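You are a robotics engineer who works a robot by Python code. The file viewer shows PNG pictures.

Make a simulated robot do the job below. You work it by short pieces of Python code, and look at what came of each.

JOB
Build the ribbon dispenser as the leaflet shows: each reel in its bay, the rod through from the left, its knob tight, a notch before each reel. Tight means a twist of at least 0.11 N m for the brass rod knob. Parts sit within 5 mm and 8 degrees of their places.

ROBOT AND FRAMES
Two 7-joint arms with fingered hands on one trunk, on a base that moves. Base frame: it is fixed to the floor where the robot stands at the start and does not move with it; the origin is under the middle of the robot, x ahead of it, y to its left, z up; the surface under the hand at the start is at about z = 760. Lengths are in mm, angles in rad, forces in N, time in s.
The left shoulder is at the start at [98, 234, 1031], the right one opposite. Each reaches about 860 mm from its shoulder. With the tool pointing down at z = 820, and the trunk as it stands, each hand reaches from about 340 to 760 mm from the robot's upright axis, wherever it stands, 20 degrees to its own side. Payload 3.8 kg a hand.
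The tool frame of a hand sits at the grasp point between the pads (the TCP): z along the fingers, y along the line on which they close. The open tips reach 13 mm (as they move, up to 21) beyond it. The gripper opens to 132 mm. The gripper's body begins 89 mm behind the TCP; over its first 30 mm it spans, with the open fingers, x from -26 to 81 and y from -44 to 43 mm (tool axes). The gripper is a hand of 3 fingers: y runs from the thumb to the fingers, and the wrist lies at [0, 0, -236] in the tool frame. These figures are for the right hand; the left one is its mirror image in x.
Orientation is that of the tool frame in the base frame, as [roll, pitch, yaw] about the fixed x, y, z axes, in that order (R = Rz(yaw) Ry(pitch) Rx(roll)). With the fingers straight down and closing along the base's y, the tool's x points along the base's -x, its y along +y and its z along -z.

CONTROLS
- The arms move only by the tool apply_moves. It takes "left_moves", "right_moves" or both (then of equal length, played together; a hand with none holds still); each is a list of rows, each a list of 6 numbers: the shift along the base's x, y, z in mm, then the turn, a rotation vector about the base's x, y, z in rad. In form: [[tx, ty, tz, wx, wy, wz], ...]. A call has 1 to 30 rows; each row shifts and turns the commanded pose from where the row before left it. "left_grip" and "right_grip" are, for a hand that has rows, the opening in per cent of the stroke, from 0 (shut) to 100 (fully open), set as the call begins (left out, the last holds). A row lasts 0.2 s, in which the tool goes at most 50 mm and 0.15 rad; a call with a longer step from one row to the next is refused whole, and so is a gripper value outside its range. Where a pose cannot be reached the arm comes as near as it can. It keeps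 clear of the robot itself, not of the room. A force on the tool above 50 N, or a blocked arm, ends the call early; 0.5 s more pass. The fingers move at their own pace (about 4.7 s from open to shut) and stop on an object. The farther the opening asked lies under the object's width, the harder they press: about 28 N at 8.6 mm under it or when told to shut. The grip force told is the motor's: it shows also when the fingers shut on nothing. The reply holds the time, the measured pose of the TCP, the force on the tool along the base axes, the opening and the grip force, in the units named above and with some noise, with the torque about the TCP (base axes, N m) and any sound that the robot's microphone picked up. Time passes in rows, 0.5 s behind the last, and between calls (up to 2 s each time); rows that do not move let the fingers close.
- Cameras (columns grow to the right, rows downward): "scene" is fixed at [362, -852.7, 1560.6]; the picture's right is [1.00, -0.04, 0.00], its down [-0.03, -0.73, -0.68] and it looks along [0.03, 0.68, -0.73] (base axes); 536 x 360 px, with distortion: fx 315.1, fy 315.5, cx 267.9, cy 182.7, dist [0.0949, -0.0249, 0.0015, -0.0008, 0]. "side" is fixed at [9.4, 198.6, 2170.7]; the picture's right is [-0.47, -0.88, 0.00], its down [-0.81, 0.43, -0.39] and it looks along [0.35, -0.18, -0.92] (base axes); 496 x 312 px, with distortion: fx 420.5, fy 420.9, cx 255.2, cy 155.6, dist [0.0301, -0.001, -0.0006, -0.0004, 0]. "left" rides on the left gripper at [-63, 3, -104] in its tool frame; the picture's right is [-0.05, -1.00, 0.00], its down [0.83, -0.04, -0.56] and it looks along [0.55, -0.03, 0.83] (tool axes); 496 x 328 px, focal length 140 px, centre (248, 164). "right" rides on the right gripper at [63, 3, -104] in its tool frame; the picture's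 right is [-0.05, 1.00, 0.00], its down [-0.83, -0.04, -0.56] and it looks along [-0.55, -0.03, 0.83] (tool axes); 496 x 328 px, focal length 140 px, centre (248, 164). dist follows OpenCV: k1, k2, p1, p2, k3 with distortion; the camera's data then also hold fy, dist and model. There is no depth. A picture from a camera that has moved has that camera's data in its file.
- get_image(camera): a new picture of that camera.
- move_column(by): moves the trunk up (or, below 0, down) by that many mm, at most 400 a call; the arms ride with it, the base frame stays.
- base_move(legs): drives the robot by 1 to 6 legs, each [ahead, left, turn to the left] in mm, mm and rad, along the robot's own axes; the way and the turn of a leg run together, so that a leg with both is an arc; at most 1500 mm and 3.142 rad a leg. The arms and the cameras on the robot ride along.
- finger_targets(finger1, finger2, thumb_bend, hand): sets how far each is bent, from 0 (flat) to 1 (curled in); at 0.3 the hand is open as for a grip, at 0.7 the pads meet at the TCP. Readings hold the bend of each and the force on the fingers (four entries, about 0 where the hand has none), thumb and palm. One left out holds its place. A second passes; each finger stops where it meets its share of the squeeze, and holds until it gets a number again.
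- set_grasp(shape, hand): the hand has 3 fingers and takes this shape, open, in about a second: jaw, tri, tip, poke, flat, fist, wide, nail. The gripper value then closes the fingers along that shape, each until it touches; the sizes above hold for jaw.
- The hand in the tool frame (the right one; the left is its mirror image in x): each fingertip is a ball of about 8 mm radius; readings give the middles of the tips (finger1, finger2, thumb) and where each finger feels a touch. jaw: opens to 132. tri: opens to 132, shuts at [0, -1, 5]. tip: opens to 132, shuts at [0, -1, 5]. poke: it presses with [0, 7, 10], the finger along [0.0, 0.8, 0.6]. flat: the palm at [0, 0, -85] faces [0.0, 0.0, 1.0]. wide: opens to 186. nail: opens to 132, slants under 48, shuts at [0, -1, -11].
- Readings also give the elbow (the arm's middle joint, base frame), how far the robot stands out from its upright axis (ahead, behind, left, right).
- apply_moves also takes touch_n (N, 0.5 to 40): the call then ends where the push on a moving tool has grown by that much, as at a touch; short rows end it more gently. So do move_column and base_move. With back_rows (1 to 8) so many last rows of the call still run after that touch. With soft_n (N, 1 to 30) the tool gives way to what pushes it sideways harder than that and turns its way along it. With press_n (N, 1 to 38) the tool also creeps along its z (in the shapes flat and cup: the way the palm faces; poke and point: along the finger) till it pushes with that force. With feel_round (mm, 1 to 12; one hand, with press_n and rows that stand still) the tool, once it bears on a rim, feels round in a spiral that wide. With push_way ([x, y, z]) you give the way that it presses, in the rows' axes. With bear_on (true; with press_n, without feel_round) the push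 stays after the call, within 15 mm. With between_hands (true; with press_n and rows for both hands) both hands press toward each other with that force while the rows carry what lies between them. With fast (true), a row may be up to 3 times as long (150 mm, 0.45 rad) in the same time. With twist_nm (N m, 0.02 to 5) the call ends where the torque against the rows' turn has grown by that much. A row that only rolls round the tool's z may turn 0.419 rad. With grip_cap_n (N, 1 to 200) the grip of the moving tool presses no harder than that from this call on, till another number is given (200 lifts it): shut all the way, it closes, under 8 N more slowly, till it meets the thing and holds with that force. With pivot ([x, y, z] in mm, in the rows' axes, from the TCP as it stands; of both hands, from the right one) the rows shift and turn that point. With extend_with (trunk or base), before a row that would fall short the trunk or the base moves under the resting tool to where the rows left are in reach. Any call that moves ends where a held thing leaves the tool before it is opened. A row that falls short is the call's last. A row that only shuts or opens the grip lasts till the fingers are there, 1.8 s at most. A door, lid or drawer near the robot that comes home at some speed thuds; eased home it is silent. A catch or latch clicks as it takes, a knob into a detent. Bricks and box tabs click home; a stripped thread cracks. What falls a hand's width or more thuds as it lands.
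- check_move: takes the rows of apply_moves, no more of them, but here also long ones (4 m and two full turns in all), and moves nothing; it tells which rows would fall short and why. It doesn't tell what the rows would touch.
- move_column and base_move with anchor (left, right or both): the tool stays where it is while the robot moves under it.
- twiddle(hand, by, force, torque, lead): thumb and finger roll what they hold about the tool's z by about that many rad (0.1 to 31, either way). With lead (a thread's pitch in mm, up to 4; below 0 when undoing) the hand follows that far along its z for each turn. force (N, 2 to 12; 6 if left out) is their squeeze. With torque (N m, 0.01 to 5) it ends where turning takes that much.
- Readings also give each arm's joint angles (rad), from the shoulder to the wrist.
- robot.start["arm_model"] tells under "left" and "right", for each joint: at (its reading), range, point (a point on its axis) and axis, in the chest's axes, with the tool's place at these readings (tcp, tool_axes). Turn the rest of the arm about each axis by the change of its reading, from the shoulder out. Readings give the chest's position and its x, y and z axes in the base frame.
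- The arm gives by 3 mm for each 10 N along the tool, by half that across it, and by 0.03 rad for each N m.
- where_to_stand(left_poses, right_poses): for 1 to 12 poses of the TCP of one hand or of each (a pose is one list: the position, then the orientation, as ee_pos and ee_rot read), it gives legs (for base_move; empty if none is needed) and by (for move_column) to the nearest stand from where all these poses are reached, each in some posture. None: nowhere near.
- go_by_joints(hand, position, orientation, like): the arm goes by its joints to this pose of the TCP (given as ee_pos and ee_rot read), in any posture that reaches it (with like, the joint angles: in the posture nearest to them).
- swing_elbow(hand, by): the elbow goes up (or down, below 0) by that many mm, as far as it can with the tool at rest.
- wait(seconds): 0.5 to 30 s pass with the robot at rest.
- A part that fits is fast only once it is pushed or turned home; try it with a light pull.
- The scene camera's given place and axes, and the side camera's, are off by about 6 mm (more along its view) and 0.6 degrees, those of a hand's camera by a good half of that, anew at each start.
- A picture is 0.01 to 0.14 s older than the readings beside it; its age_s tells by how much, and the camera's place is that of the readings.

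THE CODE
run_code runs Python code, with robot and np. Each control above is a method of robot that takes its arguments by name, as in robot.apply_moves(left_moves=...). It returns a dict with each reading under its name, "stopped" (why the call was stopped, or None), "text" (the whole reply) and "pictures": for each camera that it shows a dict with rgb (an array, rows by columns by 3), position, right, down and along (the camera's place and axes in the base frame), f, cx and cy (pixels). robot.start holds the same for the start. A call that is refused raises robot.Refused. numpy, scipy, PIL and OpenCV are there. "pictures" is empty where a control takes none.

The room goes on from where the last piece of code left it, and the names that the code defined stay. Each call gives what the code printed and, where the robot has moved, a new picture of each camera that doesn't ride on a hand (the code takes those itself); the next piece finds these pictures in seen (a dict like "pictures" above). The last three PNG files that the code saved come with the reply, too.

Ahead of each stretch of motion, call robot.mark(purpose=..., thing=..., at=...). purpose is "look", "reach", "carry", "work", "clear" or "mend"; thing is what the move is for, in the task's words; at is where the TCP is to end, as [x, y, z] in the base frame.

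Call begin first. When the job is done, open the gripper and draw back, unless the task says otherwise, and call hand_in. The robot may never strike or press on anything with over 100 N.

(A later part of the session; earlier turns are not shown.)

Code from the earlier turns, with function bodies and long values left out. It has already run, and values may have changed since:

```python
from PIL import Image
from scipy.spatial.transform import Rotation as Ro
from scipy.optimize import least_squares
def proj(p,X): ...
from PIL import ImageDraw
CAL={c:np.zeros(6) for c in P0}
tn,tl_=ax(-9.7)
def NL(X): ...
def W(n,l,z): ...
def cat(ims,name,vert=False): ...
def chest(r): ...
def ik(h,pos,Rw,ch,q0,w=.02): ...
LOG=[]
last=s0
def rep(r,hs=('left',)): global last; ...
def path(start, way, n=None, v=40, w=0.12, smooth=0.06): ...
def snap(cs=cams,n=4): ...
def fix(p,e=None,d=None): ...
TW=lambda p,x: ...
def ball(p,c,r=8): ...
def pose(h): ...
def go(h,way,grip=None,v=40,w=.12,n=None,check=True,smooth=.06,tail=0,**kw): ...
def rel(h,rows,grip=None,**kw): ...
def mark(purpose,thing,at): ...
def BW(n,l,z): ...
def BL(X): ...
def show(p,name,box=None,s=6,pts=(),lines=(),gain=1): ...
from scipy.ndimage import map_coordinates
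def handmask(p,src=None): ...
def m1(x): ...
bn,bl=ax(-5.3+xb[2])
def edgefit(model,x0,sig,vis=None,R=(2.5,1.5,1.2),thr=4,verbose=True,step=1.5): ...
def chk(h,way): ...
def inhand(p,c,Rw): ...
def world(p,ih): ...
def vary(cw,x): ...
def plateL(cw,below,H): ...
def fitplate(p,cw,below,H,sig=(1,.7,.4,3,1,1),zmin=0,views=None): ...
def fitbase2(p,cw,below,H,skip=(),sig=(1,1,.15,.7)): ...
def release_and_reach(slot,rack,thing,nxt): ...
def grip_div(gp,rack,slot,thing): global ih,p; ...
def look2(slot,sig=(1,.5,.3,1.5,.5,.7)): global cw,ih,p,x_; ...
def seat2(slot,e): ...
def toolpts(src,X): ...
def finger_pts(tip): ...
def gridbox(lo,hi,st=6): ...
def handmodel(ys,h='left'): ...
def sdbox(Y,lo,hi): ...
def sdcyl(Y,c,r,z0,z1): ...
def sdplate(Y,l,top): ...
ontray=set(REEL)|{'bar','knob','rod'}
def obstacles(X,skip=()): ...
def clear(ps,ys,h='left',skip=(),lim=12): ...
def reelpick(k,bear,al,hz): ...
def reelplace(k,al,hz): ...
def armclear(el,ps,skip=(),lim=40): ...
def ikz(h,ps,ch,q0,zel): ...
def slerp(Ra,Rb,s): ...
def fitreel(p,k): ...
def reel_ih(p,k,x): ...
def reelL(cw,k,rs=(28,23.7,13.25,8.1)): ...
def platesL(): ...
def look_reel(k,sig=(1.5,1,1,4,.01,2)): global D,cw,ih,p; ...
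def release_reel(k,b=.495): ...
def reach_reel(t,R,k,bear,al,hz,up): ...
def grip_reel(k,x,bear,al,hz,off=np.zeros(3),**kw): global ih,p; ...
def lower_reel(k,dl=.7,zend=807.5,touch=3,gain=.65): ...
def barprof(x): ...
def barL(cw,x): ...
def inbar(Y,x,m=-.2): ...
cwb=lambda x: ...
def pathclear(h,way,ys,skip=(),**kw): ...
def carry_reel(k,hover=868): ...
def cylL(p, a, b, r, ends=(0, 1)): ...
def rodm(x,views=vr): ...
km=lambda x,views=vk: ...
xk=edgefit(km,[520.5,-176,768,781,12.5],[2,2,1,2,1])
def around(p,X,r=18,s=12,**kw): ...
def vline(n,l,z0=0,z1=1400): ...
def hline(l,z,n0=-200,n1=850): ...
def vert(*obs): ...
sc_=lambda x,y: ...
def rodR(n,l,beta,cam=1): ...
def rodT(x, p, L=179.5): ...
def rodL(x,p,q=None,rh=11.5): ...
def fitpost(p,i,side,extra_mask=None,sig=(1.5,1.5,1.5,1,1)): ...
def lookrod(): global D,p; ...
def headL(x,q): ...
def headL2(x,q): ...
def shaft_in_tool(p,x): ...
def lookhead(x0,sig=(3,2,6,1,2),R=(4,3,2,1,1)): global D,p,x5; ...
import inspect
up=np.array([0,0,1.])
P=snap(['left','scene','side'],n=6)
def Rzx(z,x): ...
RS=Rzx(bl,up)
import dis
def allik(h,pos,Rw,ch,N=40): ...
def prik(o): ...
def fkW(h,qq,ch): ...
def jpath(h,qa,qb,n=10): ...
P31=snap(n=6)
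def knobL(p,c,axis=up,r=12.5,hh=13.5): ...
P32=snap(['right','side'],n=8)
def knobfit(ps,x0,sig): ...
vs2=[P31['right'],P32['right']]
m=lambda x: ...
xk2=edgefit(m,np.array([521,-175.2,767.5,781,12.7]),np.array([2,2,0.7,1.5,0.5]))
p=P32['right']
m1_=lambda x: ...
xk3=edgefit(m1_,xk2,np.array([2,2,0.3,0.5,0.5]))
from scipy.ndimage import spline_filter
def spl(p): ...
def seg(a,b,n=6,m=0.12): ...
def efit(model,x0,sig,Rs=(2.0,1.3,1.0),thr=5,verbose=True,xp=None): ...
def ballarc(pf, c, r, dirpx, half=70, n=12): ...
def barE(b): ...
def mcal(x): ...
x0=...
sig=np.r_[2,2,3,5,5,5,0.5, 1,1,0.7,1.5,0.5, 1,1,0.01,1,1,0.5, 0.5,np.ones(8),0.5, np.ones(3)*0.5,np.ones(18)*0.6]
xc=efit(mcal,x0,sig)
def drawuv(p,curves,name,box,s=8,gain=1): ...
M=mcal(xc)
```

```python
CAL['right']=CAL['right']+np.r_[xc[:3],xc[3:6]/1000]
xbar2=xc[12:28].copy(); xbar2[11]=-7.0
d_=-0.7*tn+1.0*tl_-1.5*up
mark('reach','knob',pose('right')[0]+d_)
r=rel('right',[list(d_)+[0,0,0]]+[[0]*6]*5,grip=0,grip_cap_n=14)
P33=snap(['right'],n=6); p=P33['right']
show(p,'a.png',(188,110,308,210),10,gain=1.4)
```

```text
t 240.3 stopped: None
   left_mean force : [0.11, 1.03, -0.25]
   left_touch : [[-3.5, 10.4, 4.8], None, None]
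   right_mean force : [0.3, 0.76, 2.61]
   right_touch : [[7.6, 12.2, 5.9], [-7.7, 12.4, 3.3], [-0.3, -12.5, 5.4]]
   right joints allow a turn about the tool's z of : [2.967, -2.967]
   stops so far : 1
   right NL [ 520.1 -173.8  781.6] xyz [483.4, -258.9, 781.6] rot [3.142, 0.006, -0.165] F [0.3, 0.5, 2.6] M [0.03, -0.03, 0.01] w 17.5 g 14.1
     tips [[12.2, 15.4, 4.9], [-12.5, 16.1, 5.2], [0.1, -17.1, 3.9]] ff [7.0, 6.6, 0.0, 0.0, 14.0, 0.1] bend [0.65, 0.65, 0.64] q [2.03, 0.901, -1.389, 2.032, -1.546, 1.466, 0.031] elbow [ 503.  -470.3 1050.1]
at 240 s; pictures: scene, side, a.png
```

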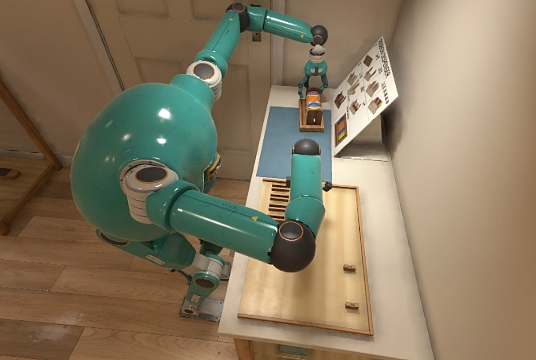

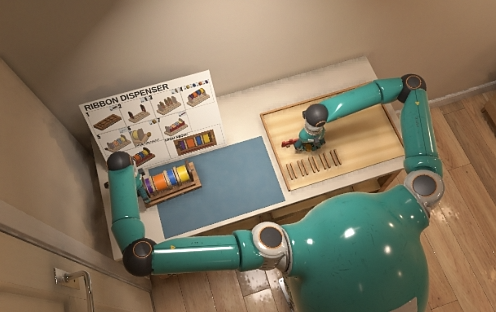

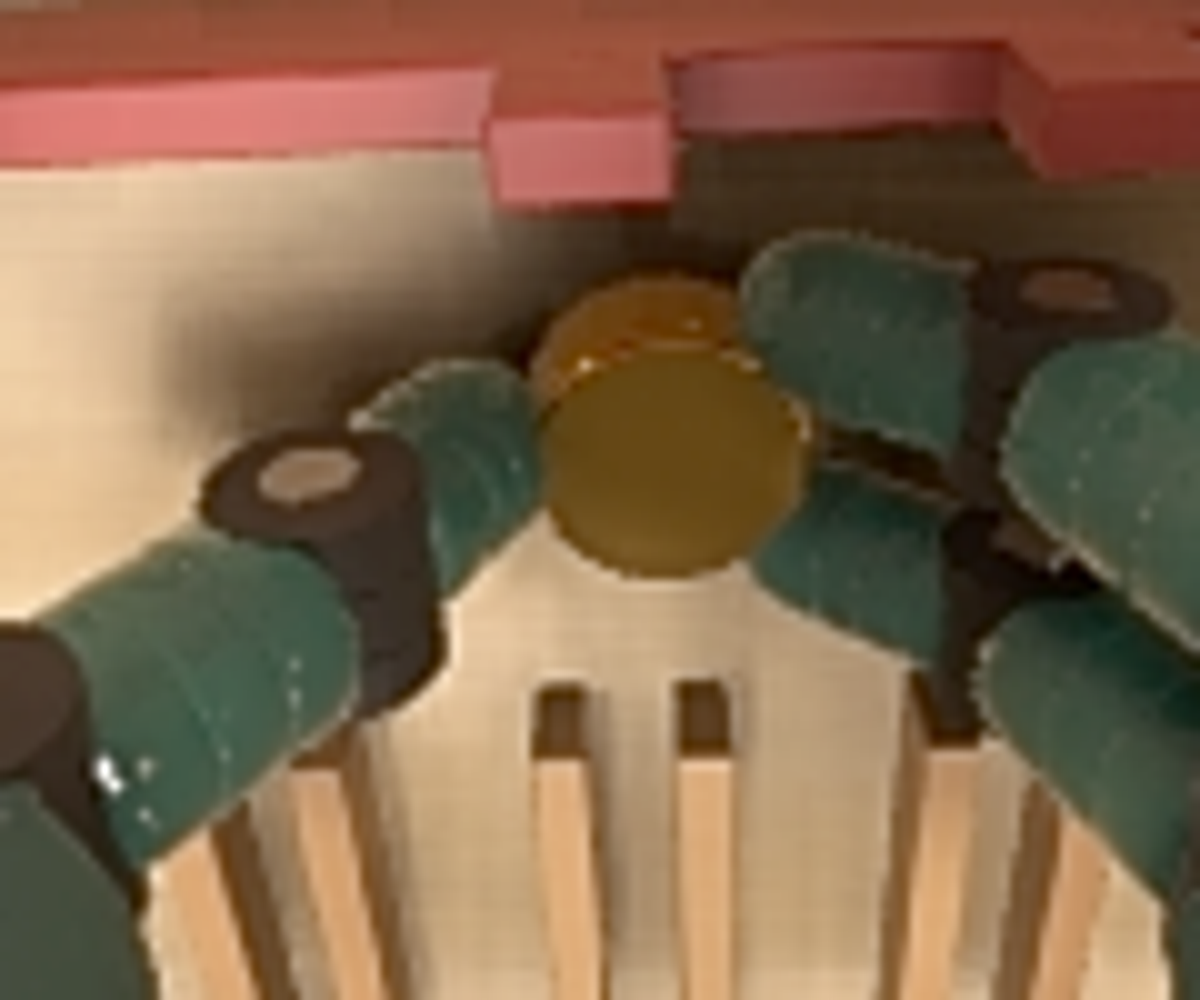

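```python
pR,RR=pose('right')
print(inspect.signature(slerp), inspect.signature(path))
def sl(Ra,Rb,s): return (Ro.from_rotvec(Ro.from_matrix(Rb@Ra.T).as_rotvec()*s).as_matrix())@Ra
pS1=BW(6,-205,835)
way=[(pR+[0,0,45],RR),(W(524,-150,860),sl(RR,RS,0.1)),(W(540,-30,870),sl(RR,RS,0.45)),(W(555,80,855),sl(RR,RS,0.82)),(pS1,RS)]
print(chk('right',way))
ch=chest(last); qq=np.array(last['right_joint angles'])
for pp_,Rw in way+[(BW(6,-150,812),RS),(BW(6,-96,812),RS)]:
    qq,e,el=ik('right',pp_,Rw,ch,qq); print(qq.round(2),round(e,2),NL(el).round(0),NL(pp_-236*Rw[:,2]).round(0))
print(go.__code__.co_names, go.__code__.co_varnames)
```

```text
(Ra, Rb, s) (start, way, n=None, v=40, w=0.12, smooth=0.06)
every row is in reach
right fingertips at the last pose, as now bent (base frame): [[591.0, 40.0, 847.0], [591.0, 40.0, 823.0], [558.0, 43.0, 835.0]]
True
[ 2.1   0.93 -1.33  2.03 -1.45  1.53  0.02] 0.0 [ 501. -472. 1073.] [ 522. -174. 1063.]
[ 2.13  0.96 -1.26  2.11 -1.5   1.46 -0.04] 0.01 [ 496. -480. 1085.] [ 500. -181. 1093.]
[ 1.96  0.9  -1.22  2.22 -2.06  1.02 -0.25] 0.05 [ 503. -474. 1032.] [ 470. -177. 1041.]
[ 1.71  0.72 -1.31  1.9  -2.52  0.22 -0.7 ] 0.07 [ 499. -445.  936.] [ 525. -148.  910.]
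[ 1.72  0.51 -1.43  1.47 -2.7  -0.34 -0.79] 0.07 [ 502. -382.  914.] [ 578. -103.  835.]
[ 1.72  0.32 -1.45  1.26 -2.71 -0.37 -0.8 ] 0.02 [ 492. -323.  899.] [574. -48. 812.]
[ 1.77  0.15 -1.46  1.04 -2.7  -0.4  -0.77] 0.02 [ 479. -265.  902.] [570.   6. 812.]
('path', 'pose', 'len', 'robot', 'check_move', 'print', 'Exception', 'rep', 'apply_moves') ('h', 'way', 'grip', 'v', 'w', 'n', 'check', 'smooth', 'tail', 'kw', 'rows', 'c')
at 240 s; pictures: scene, side
```

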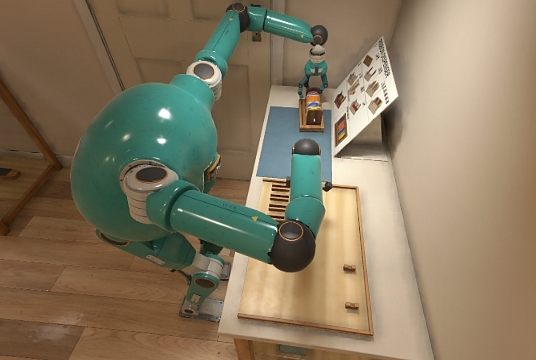

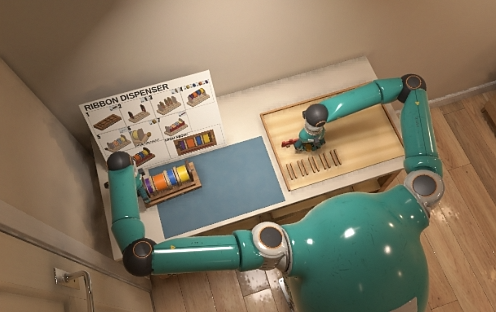

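```python
P34=snap(n=6)
qq=np.array(last['right_joint angles']); p_,R_,pts=fkW('right',qq,ch)
print(NL(p_),[NL(x).round(0) for x in pts])
wr=pts[5]; el=pts[3]; f5=pts[4]
ims=[]
for c_ in ['scene','side']:
    p=P34[c_]
    Ls=[ball(p,wr,38),ball(p,el,46)]+list(cylL(p,f5,wr,38))+list(cylL(p,wr,wr+R_[:,2]*100,38))
    ims.append(around(p,(wr+el)/2-[0,0,30],r=70,s=6,lines=Ls))
cat(ims,'a.png')
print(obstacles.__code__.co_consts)
ims=[]
for p in [P31['right'],P['scene'],P['side']]:
    Ls=[np.array([W(430,l_,z_),W(700,l_,z_)]) for l_,z_ in [(-30,760),(-30,780)]]
    ims.append(around(p,W(560,-30,770),r=25,s=12,lines=Ls))
cat(ims,'b.png')
```

```text
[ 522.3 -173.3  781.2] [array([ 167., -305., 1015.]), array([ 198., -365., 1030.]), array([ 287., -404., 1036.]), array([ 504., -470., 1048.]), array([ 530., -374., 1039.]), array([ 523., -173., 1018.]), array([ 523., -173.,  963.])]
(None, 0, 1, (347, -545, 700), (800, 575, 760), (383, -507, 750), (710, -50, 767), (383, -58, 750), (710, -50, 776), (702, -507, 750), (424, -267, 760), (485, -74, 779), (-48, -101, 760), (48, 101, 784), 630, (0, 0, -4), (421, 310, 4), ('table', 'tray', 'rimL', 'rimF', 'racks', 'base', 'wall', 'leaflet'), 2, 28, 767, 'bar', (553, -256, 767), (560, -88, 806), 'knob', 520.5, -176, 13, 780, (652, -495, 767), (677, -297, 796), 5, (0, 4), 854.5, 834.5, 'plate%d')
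at 240 s; pictures: a.png, b.png
```

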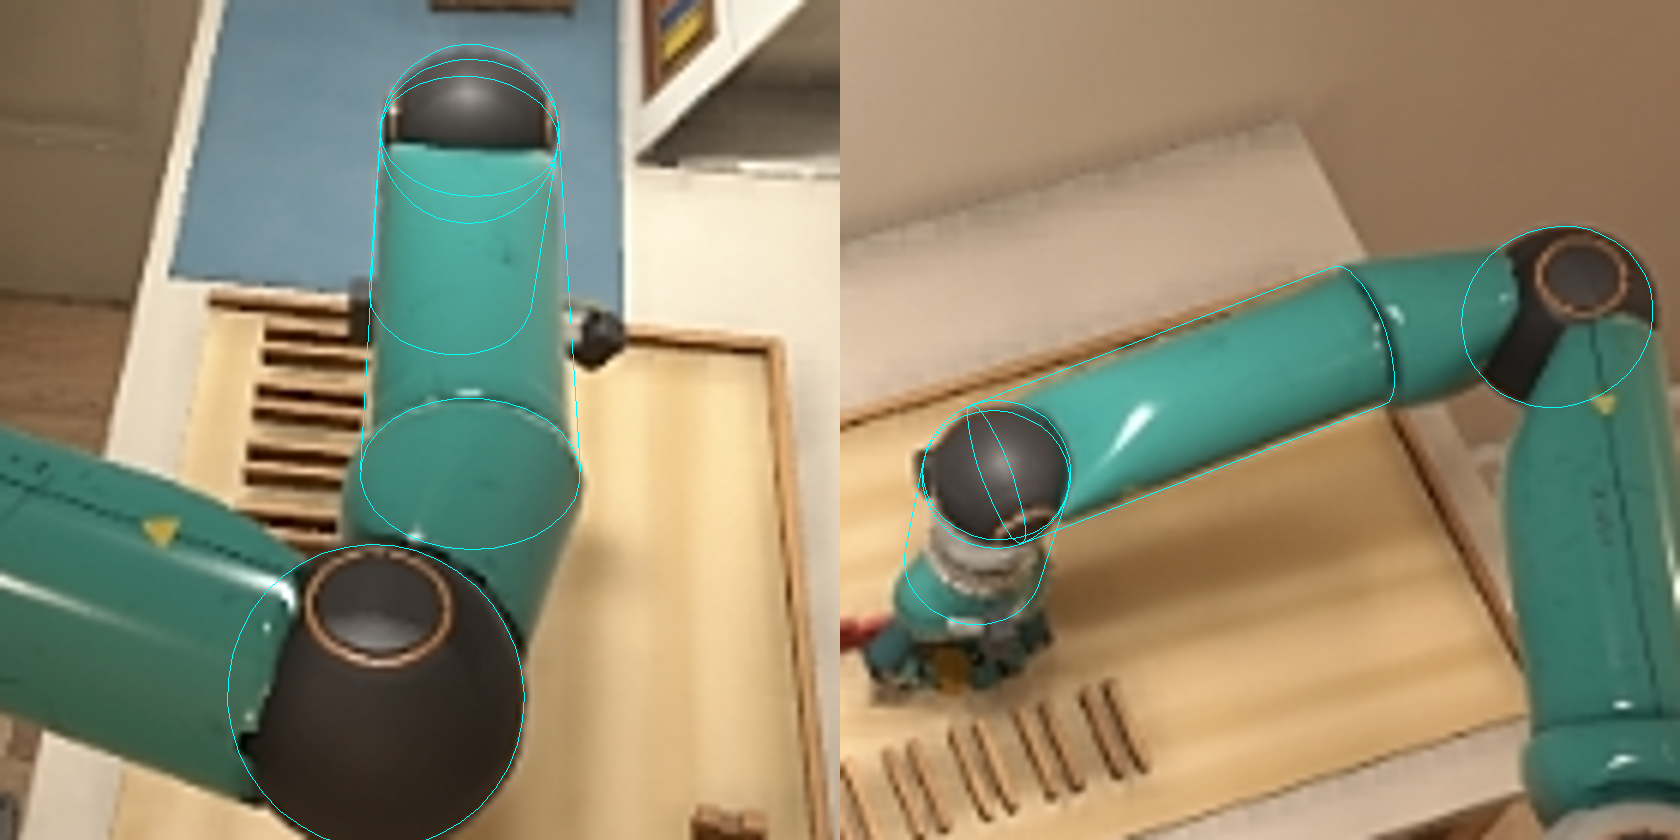

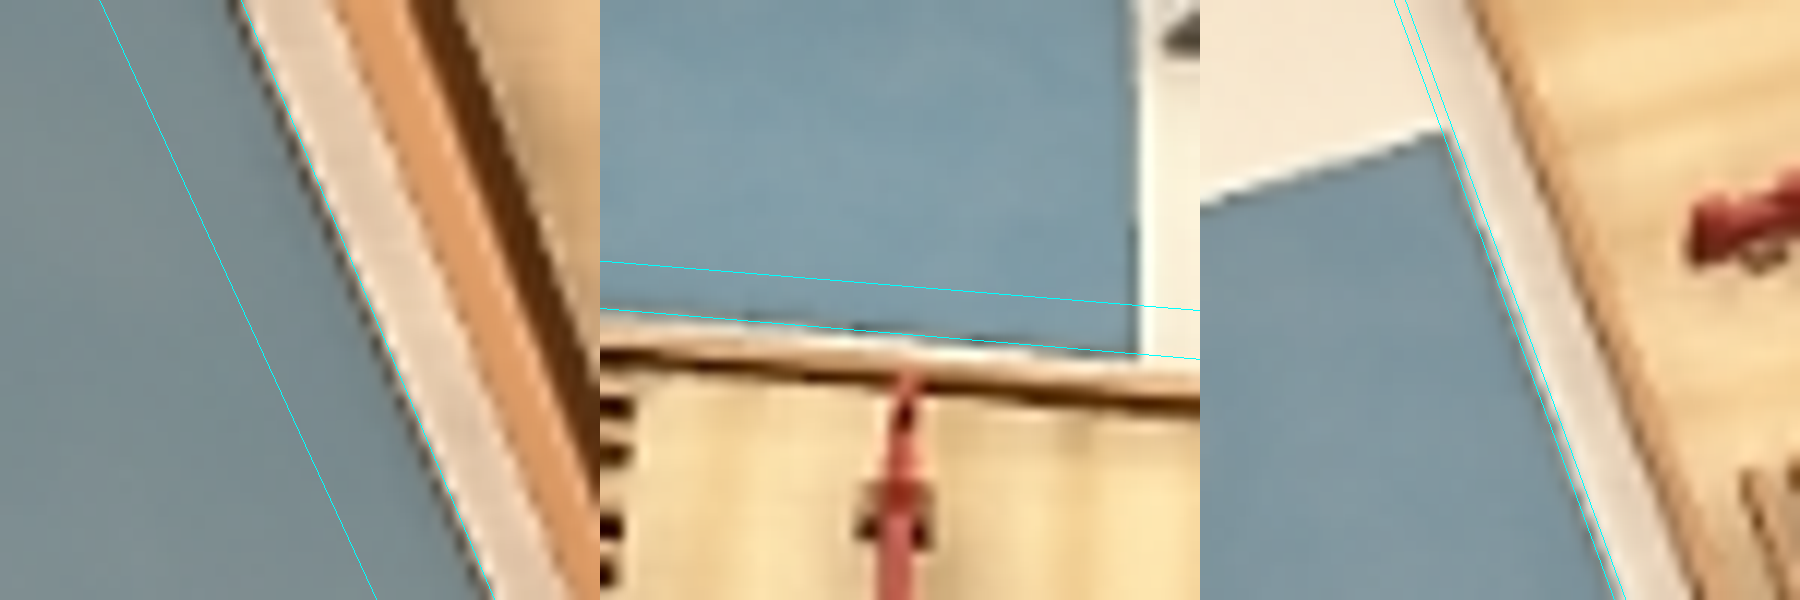

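```python
barpts=np.array([W(n_,l_,z_) for n_ in (555,560.5) for l_ in np.linspace(-250,-84.6,30) for z_ in (805,785)])
rimpts=np.array([W(n_,l_,777) for n_ in np.linspace(383,710,60) for l_ in (-49,-58)])
def dseg(X,a,b):
    t=np.clip((X-a)@(b-a)/((b-a)@(b-a)),0,1); return np.linalg.norm(X-a-t[:,None]*(b-a),axis=1).min()
def armgap(qq,ch):
    p_,R_,pts=fkW('right',qq,ch)
    return [round(min(dseg(X,pts[4],pts[5])-38,dseg(X,pts[3],pts[4])-44,dseg(X,pts[5],p_-100*R_[:,2])-38),1) for X in (barpts,rimpts)]
def RSt(deg): return Ro.from_rotvec(-bn*np.radians(deg)).as_matrix()@RS
print(RSt(10)[:,2])
q0=np.array([2.0,0.13,-1.8,1.02,-2.06,-0.56,-1.1])
for l_,z_,tilt in [(-97,812,0),(-113,812,0),(-125,812,0),(-150,812,0),(-150,812,5),(-150,812,10),(-190,830,20)]:
    for zel in (920,960,1000,1030):
        o=ikz('right',(BW(6,l_,z_),RSt(tilt)),ch,q0,zel)
        qq=o[0]; print(l_,tilt,zel,qq.round(2),np.round(o[1],1),NL(fkW('right',qq,ch)[2][3]).round(0),armgap(qq,ch))
```

```text
[ 0.093  0.98  -0.174]
-97 0 920 [ 1.84  0.15 -1.58  1.04 -2.43 -0.45 -0.93] [ 434.4 -339.6  920. ] [ 485. -262.  920.] [np.float64(-0.1), np.float64(13.6)]
-97 0 960 [ 1.99  0.13 -1.85  1.04 -1.96 -0.59 -1.14] [ 442.3 -322.3  960. ] [ 490. -243.  960.] [np.float64(13.7), np.float64(19.3)]
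-97 0 1000 [ 2.16  0.05 -2.17  1.04 -1.58 -0.8  -1.2 ] [ 439.4 -289.2 1000. ] [ 482. -211. 1000.] [np.float64(27.7), np.float64(23.8)]
-97 0 1030 [ 2.33 -0.12 -2.56  1.03 -1.19 -1.05 -1.14] [ 418.4 -237.2 1030. ] [ 452. -163. 1030.] [np.float64(39.7), np.float64(25.6)]
-113 0 920 [ 1.83  0.21 -1.58  1.12 -2.42 -0.44 -0.96] [ 437.1 -357.7  920. ] [ 491. -279.  920.] [np.float64(-5.9), np.float64(7.8)]
-113 0 960 [ 1.98  0.19 -1.83  1.11 -1.98 -0.58 -1.17] [ 446.  -340.9  960. ] [ 497. -261.  960.] [np.float64(5.1), np.float64(11.1)]
-113 0 1000 [ 2.14  0.11 -2.12  1.11 -1.62 -0.77 -1.24] [ 445.6 -309.7 1000. ] [ 492. -230. 1000.] [np.float64(16.1), np.float64(12.9)]
-113 0 1030 [ 2.29 -0.01 -2.42  1.1  -1.32 -0.98 -1.21] [ 432.9 -267.5 1030. ] [ 472. -191. 1030.] [np.float64(24.8), np.float64(13.1)]
-125 0 920 [ 1.82  0.25 -1.58  1.16 -2.41 -0.43 -0.97] [ 438.4 -370.8  920. ] [ 495. -292.  920.] [np.float64(-10.1), np.float64(3.6)]
-125 0 960 [ 1.97  0.23 -1.82  1.16 -1.99 -0.57 -1.18] [ 448.  -354.3  960. ] [ 501. -274.  960.] [np.float64(-0.9), np.float64(4.9)]
-125 0 1000 [ 2.13  0.16 -2.09  1.16 -1.65 -0.76 -1.26] [ 449.2 -324.3 1000. ] [ 497. -244. 1000.] [np.float64(7.9), np.float64(5.1)]
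-125 0 1030 [ 2.27  0.05 -2.36  1.15 -1.38 -0.96 -1.25] [ 439.9 -285.6 1030. ] [ 482. -207. 1030.] [np.float64(14.7), np.float64(5.1)]
-150 0 920 [ 1.8   0.33 -1.57  1.26 -2.42 -0.42 -0.99] [ 439.3 -397.2  920. ] [ 500. -318.  920.] [np.float64(-17.1), np.float64(-2.9)]
-150 0 960 [ 1.95  0.31 -1.8   1.25 -2.01 -0.56 -1.21] [ 450.2 -381.3  960. ] [ 508. -300.  960.] [np.float64(-12.0), np.float64(-2.9)]
-150 0 1000 [ 2.1   0.25 -2.05  1.25 -1.7  -0.74 -1.3 ] [ 454.1 -353.  1000. ] [ 507. -271. 1000.] [np.float64(-7.3), np.float64(-2.9)]
-150 0 1030 [ 2.23  0.16 -2.28  1.24 -1.47 -0.92 -1.3 ] [ 449.5 -318.5 1030. ] [ 497. -238. 1030.] [np.float64(-4.1), np.float64(-2.9)]
-150 5 920 [ 1.79  0.35 -1.49  1.3  -2.74 -0.29 -0.7 ] [ 439.1 -404.1  920. ] [ 501. -324.  920.] [np.float64(-0.3), np.float64(17.5)]
-150 5 960 [ 1.93  0.35 -1.71  1.3  -2.19 -0.4  -1.08] [ 450.4 -392.2  960. ] [ 510. -311.  960.] [np.float64(4.0), np.float64(17.5)]
-150 5 1000 [ 2.08  0.3  -1.94  1.3  -1.83 -0.56 -1.24] [ 455.7 -369.7 1000. ] [ 512. -288. 1000.] [np.float64(7.4), np.float64(17.5)]
-150 5 1030 [ 2.2   0.24 -2.13  1.29 -1.62 -0.71 -1.28] [ 454.3 -343.2 1030. ] [ 506. -262. 1030.] [np.float64(9.1), np.float64(17.5)]
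-150 10 920 [ 1.78  0.36 -1.41  1.34 -3.34 -0.23 -0.13] [ 439.  -407.2  920. ] [ 501. -328.  920.] [np.float64(17.6), np.float64(37.5)]
-150 10 960 [ 1.92  0.37 -1.62  1.34 -2.51 -0.26 -0.79] [ 450.4 -398.9  960. ] [ 511. -317.  960.] [np.float64(21.8), np.float64(37.5)]
-150 10 1000 [ 2.07  0.34 -1.84  1.33 -2.   -0.39 -1.12] [ 456.4 -381.  1000. ] [ 514. -299. 1000.] [np.float64(24.6), np.float64(37.6)]
-150 10 1030 [ 2.18  0.3  -2.02  1.33 -1.76 -0.53 -1.22] [ 456.4 -359.8 1030. ] [ 510. -278. 1030.] [np.float64(25.5), np.float64(37.6)]
-190 20 920 [ 1.73  0.46 -1.21  1.51 -4.5  -0.41  0.98] [ 435.2 -444.2  920. ] [ 504. -364.  920.] [np.float64(64.7), np.float64(79.0)]
-190 20 960 [ 1.87  0.5  -1.4   1.52 -4.2  -0.27  0.82] [ 446.4 -444.5  960. ] [ 515. -363.  960.] [np.float64(65.8), np.float64(79.0)]
-190 20 1000 [ 2.    0.51 -1.59  1.52 -3.53 -0.16  0.28] [ 453.6 -437.1 1000. ] [ 521. -354. 1000.] [np.float64(65.8), np.float64(79.0)]
-190 20 1030 [ 2.11  0.5  -1.74  1.52 -5.83  0.17  2.69] [ 456.3 -426.2 1030. ] [ 522. -343. 1030.] [np.float64(65.8), np.float64(79.0)]
at 240 s; pictures: none, as the robot has not moved
```

```python
pS1=BW(6,-170,822); RS1=RSt(10)
qS1=ikz('right',(pS1,RS1),ch,q0,1030)[0]
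pUp=W(521,-165,865)
qU=ik('right',pUp,RR,ch,np.array(last['right_joint angles']))[0]
print(qU.round(2),qS1.round(2))
ontray.discard('knob')
for s in np.linspace(0,1,11):
    qq=qU+(qS1-qU)*s; p_,R_,pts=fkW('right',qq,ch)
    print(round(s,1),NL(p_).round(0),armgap(qq,ch),clear((p_,R_),(16,16,17),'right',lim=45))
```

```text
[ 2.17  0.91 -1.29  2.   -1.36  1.58  0.02] [ 2.15  0.39 -1.95  1.41 -1.83 -0.47 -1.22]
0.0 [ 521. -165.  865.] [np.float64(125.5), np.float64(178.3)] []
0.1 [ 534. -114.  845.] [np.float64(102.2), np.float64(143.1)] [(24.5, 'f1', 'bar'), (35.2, 'f2', 'bar'), (35.3, 'th', 'bar')]
0.2 [547. -66. 828.] [np.float64(81.5), np.float64(113.7)] [(10.6, 'f1', 'bar'), (11.7, 'f2', 'bar'), (39.0, 'th', 'bar'), (40.4, 'f1', 'rimL'), (40.8, 'f2', 'rimL'), (43.6, 'f2', 'tray')]
0.3 [561. -21. 816.] [np.float64(65.7), np.float64(91.7)] [(16.7, 'f2', 'bar'), (23.0, 'f2', 'rimL'), (30.0, 'f1', 'rimL'), (31.2, 'f2', 'tray'), (32.3, 'f1', 'bar'), (35.7, 'f2', 'table'), (38.2, 'f1', 'tray'), (40.1, 'f1', 'table')]
0.4 [573.  20. 808.] [np.float64(61.4), np.float64(76.9)] [(25.0, 'f2', 'table'), (30.6, 'f2', 'rimL'), (32.5, 'f1', 'table'), (38.4, 'f2', 'tray'), (40.0, 'f2', 'bar'), (41.5, 'f1', 'rimL'), (44.7, 'th', 'table')]
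0.5 [583.  57. 803.] [np.float64(67.5), np.float64(70.2)] [(18.5, 'f2', 'table'), (29.5, 'f1', 'table'), (40.8, 'th', 'table'), (44.0, 'f2', 'rimL')]
0.6 [589.  89. 802.] [np.float64(73.1), np.float64(70.9)] [(16.3, 'f2', 'table'), (30.9, 'f1', 'table'), (31.1, 'f1', 'leaflet'), (39.7, 'th', 'table'), (40.9, 'f2', 'leaflet')]
0.7 [590. 117. 804.] [np.float64(69.7), np.float64(73.3)] [(18.1, 'f2', 'table'), (22.7, 'f1', 'leaflet'), (26.8, 'f2', 'leaflet'), (36.0, 'f1', 'table'), (40.9, 'th', 'table')]
0.8 [585. 139. 808.] [np.float64(58.8), np.float64(68.6)] [(21.0, 'f2', 'leaflet'), (22.1, 'f1', 'leaflet'), (23.4, 'f2', 'table'), (44.0, 'f1', 'table'), (44.0, 'th', 'table')]
0.9 [575. 156. 815.] [np.float64(42.9), np.float64(58.2)] [(25.8, 'f2', 'leaflet'), (31.5, 'f2', 'table'), (33.3, 'f1', 'leaflet'), (40.7, 'box', 'table'), (42.2, 'wrist', 'bar')]
1.0 [558. 167. 822.] [np.float64(25.0), np.float64(43.9)] [(24.4, 'wrist', 'bar'), (36.2, 'box', 'table'), (39.5, 'f2', 'leaflet'), (41.5, 'f2', 'table')]
at 240 s; pictures: none, as the robot has not moved
```

```python
pM,RM,_=fkW('right',qU+(qS1-qU)*0.4,ch)
pM=W(555,20,872)
pR,RR=pose('right')
mark('carry','knob',pS1)
r=go('right',[(pR+[0,0,40],RR),(W(523,-160,855),sl(RR,RM,0.1)),(W(535,-90,875),sl(RR,RM,0.45)),(pM,RM)],v=22)
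ch=chest(last); qM=np.array(last['right_joint angles'])
qS1=ikz('right',(pS1,RS1),ch,q0,1030)[0]
print(qM,qS1.round(2))
okp=True
for s in np.linspace(0,1,6):
    qq=qM+(qS1-qM)*s; p_,R_,pts=fkW('right',qq,ch); c_=clear((p_,R_),(16,16,17),'right',lim=30)
    print(round(s,1),NL(p_).round(0),armgap(qq,ch),c_)
    if min(armgap(qq,ch))<15 or (c_ and c_[0][0]<14): okp=False
if okp and last['right_grasp_force']>8 and last['right_finger forces'][4]>5:
    r=robot.go_by_joints(hand='right',position=[float(v) for v in pS1],orientation=[float(v) for v in Ro.from_matrix(RS1).as_euler('xyz')],like=[float(v) for v in qS1])
    rep(r,('left','right'))
P35=snap(n=8)
show(P35['right'],'a.png',None,2.5)
show(P35['right'],'b.png',(188,60,308,200),9,gain=1.2)
```

```text
t 243.5 stopped: None
   left_touch : [[-3.7, 10.8, 5.0], None, None]
   right_touch : [[7.5, 12.5, 4.4], [-8.3, 12.1, 4.3], [0.3, -11.1, 3.4]]
   right joints allow a turn about the tool's z of : [3.491, -2.443]
   stops so far : 1
   right NL [555.7  21.6 873.1] xyz [551.4, -72.3, 873.1] rot [-2.637, -0.318, 0.222] F [0.4, -0.2, 0.1] M [0.01, -0.02, -0.02] w 17.4 g 14.3
     tips [[12.2, 15.4, 4.9], [-12.5, 16.1, 5.2], [0.1, -17.1, 3.9]] ff [6.5, 6.8, 0.0, 0.1, 12.4, 0.1] bend [0.65, 0.65, 0.65] q [2.009, 0.677, -1.168, 1.812, -1.648, 1.11, -0.428] elbow [ 517.8 -402.4 1031.5]
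[ 2.009  0.677 -1.168  1.812 -1.648  1.11  -0.428] [ 2.14  0.38 -1.95  1.4  -1.85 -0.47 -1.21]
0.0 [556.  22. 873.] [np.float64(121.3), np.float64(141.4)] []
0.2 [563.  76. 853.] [np.float64(113.7), np.float64(120.9)] []
0.4 [570. 118. 838.] [np.float64(109.9), np.float64(110.9)] []
0.6 [573. 147. 827.] [np.float64(88.7), np.float64(97.2)] []
0.8 [569. 164. 822.] [np.float64(56.7), np.float64(72.0)] []
1.0 [558. 167. 822.] [np.float64(25.0), np.float64(43.9)] [(24.4, 'wrist', 'bar')]
t 246.9 stopped: None
   left_touch : [[-4.1, 10.0, 3.8], None, None]
   right_touch : [[8.0, 11.7, 5.5], [-7.9, 12.2, 4.3], [-0.5, -11.5, 3.3]]
   stops so far : 1
   left NL [546.4 431.  816.7] xyz [611.2, 332.8, 816.7] rot [-3.09, -0.003, -1.669] F [1.6, 0.7, -0.5] M [0.01, 0.01, -0.02] w 8.8 g 0.5
     tips [[-11.7, 6.9, 6.7], [11.8, 54.0, 5.3], [0.3, -14.0, 5.4]] ff [1.2, 0.0, 0.0, 0.0, 0.1, 0.0] bend [0.7, 0.42, 0.68] q [1.897, 1.911, -1.576, 1.581, -1.306, 1.3, 0.112] elbow [ 241.2  413.3 1110.9]
   right NL [557.4 166.9 821.5] xyz [577.6, 70.6, 821.5] rot [-3.12, -1.394, 1.449] F [-0.2, -0.5, -0.3] M [-0.01, 0.0, 0.01] w 17.4 g 14.0
     tips [[12.2, 15.4, 4.9], [-12.5, 16.1, 5.2], [0.1, -17.1, 3.9]] ff [6.6, 6.9, 0.1, 0.1, 12.6, 0.1] bend [0.65, 0.65, 0.65] q [2.117, 0.391, -1.904, 1.405, -1.895, -0.44, -1.187] elbow [ 518.8 -310.4 1027. ]
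at 247 s; pictures: scene, side, a.png, b.png
```

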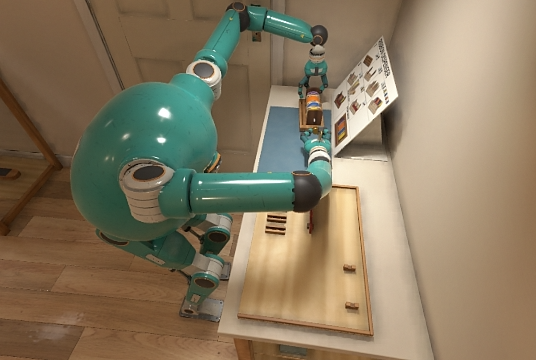

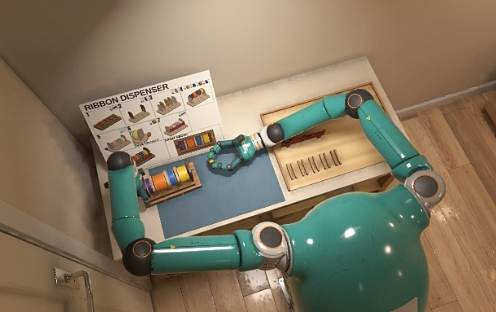

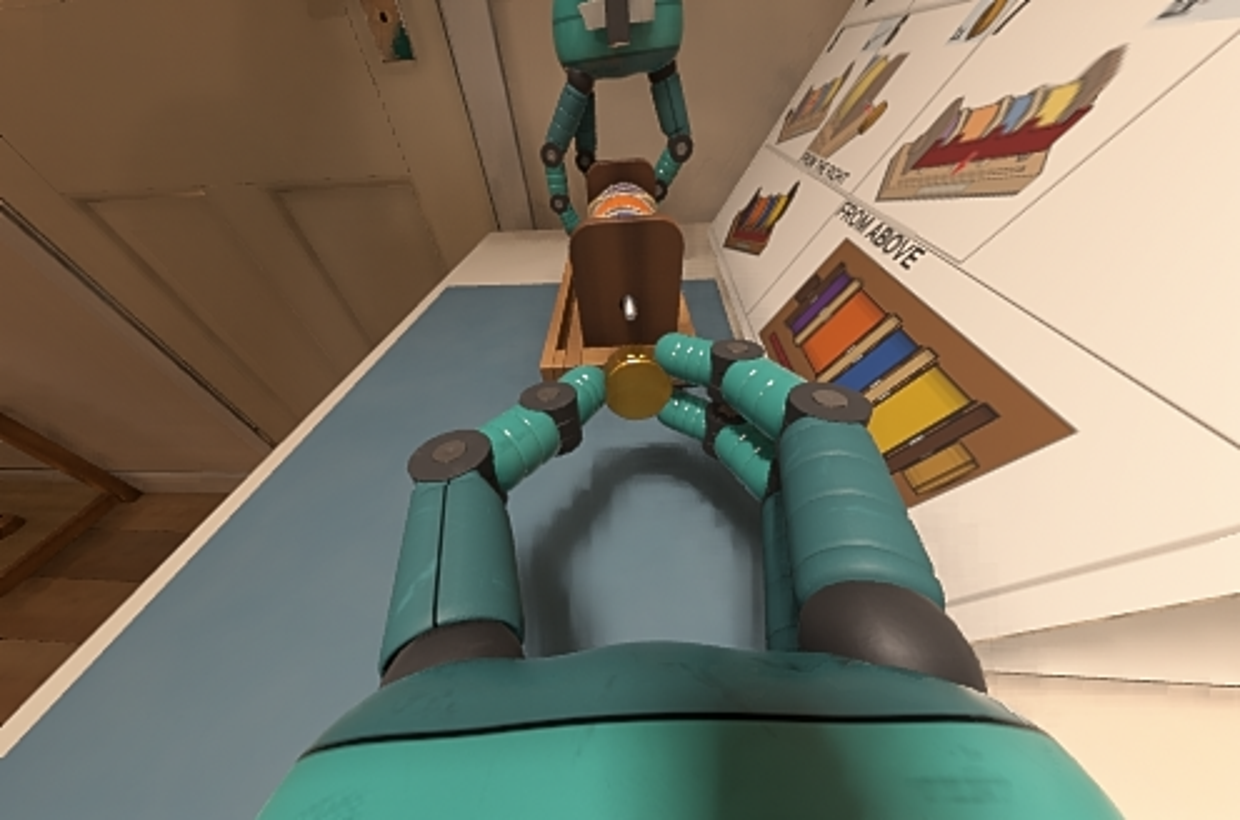

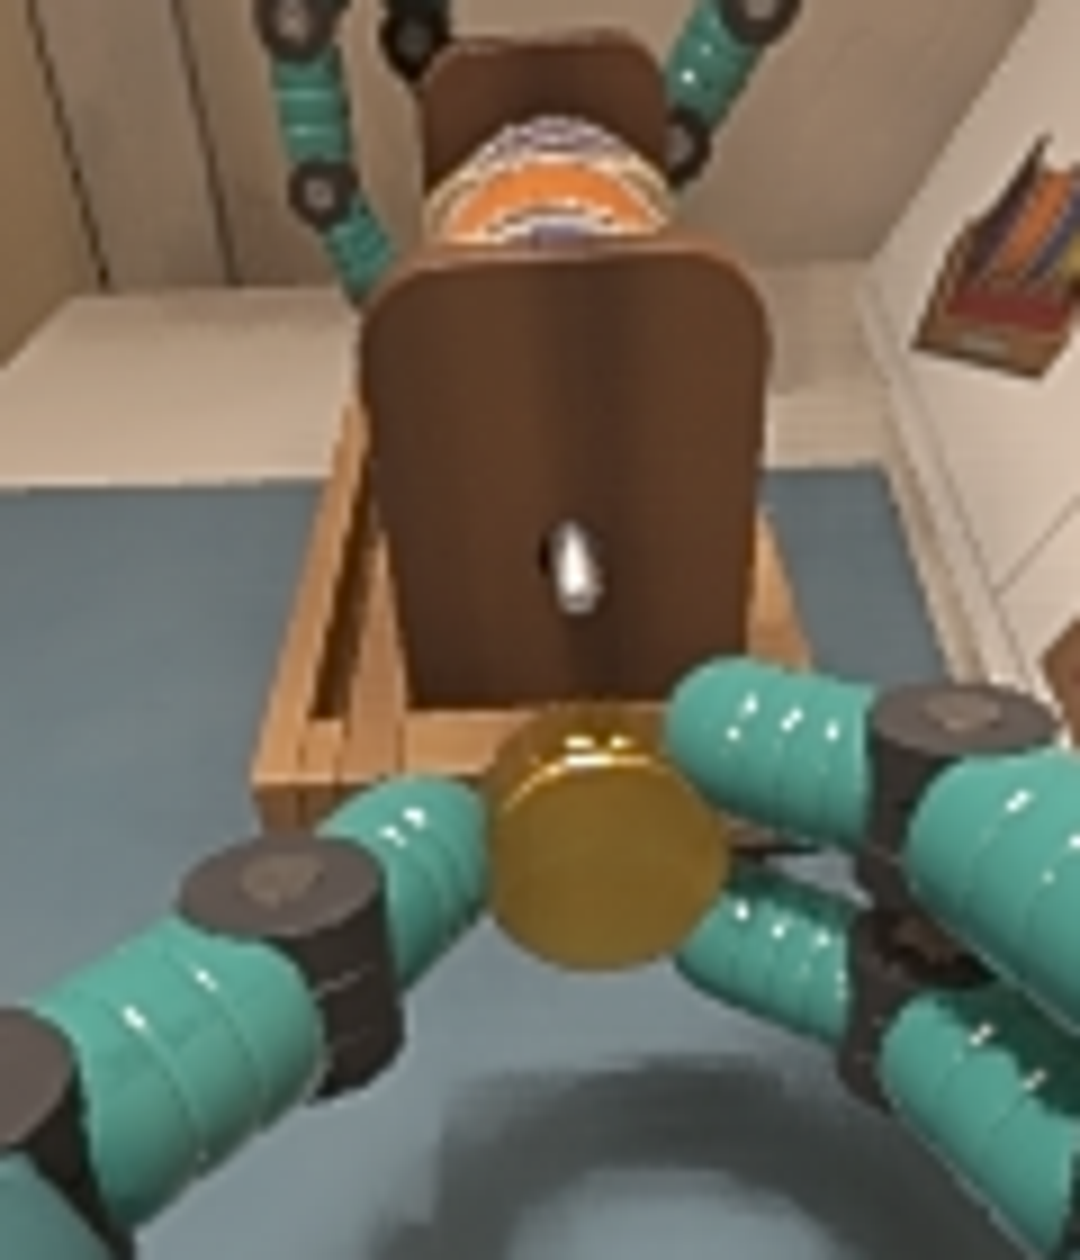

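```python
p=P35['right']
def arc(c,a,b,r,t0,t1,n=12):
    t=np.radians(np.linspace(t0,t1,n)); return c+r*(np.cos(t)[:,None]*a+np.sin(t)[:,None]*b)
def mknob(p):
    pf=fix(p)
    def m(x):
        # x: back-face centre (tool), tilt about y, about x (deg), radius, height
        Rk=p['R']@Ro.from_rotvec([-np.radians(x[4]),np.radians(x[3]),0]).as_matrix(); c=TW(p,x[:3])
        return [(p,proj(pf,arc(c,Rk[:,0],Rk[:,1],x[5],80,275,20)),None),(p,proj(pf,arc(c+Rk[:,2]*x[6],Rk[:,0],Rk[:,1],x[5],-70,25,12)),None)]
    return m
xkn={}
for nm,p_ in [('tray',P33['right']),('air',p)]:
    xkn[nm]=efit(mknob(p_),[0,0.8,0.3,0,0,12.5,14],[0.4,1,1.5,0.1 if nm=='tray' else 3,0.1 if nm=='tray' else 3,0.3,2 if nm=='tray' else 0.3] if nm=='tray' else [0.4,1,1.5,3,3,0.3,2])
def mend(p):
    pf=fix(p)
    def m(x):
        # base shift n,l,z ; post n, l at foot, l at top, top z, half width
        B_=lambda n,l,z:BW(n+x[0],l+x[1],z+x[2])
        Ls=[seg(B_(-48,-101,784),B_(-25,-101,784)),seg(B_(-48,-101,784),B_(-48,40,784),12),seg(B_(48,-80,784),B_(48,-10,784),8)]
        lf=lambda z:x[4]+(x[5]-x[4])*(z-784)/70
        for s in (-1,1): Ls.append(seg(B_(x[3]+s*x[7],lf(795),795),B_(x[3]+s*x[7],lf(842),842),10))
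        Ls.append(seg(B_(x[3]-28,x[4],784),B_(x[3]-5,x[4],784)))
        Ls.append(seg(B_(x[3]-18,x[5],x[6]),B_(x[3]+18,x[5],x[6])))
        return [(p,proj(pf,L_),None) for L_ in Ls]
    return m
xe=efit(mend(p),[0,0,0,6.1,-82,-84,854.5,28.4],[2,2,1.5,1,0.7,3,0.7,0.3])
tipc=BW(6.5,-97,811)
Ls=[proj(fix(p),arc(BW(6.1,-83,812),bn,up,5.2,0,360,30)),proj(fix(p),arc(tipc,bn,up,3,0,360,30))]
a=drawuv(p,[m[1] for m in mend(p)(xe)+mknob(p)(xkn['air'])]+Ls,None,(205,75,295,175),10,1.2)
b=drawuv(p,Ls,None,(239,110,264,135),40,1.0)
cat([a,b],'a.png')
print(BL(p['tcp']),BL(fix(p)['position']))
show(p,'b.png',(320,130,420,215),12)
```

```text
fit [ 0.07  1.23  0.05  0.   -0.   12.8  13.11] 
 sd [0.36 0.1  0.63 0.1  0.1  0.16 0.75] n 31 med 0.39
fit [-0.01  1.35 -0.08 -1.13 -0.23 12.6  14.11] 
 sd [0.37 0.15 0.77 2.39 1.39 0.16 0.74] n 32 med 0.43
fit [ -0.15   0.72  -0.64   6.36 -82.28 -84.6  854.97  28.78] 
 sd [0.13 0.49 0.29 0.16 0.38 1.6  0.47 0.16] n 56 med 0.4
[   5.75 -169.61  821.67] [   4.63 -266.66  904.97]
at 247 s; pictures: a.png, b.png
```

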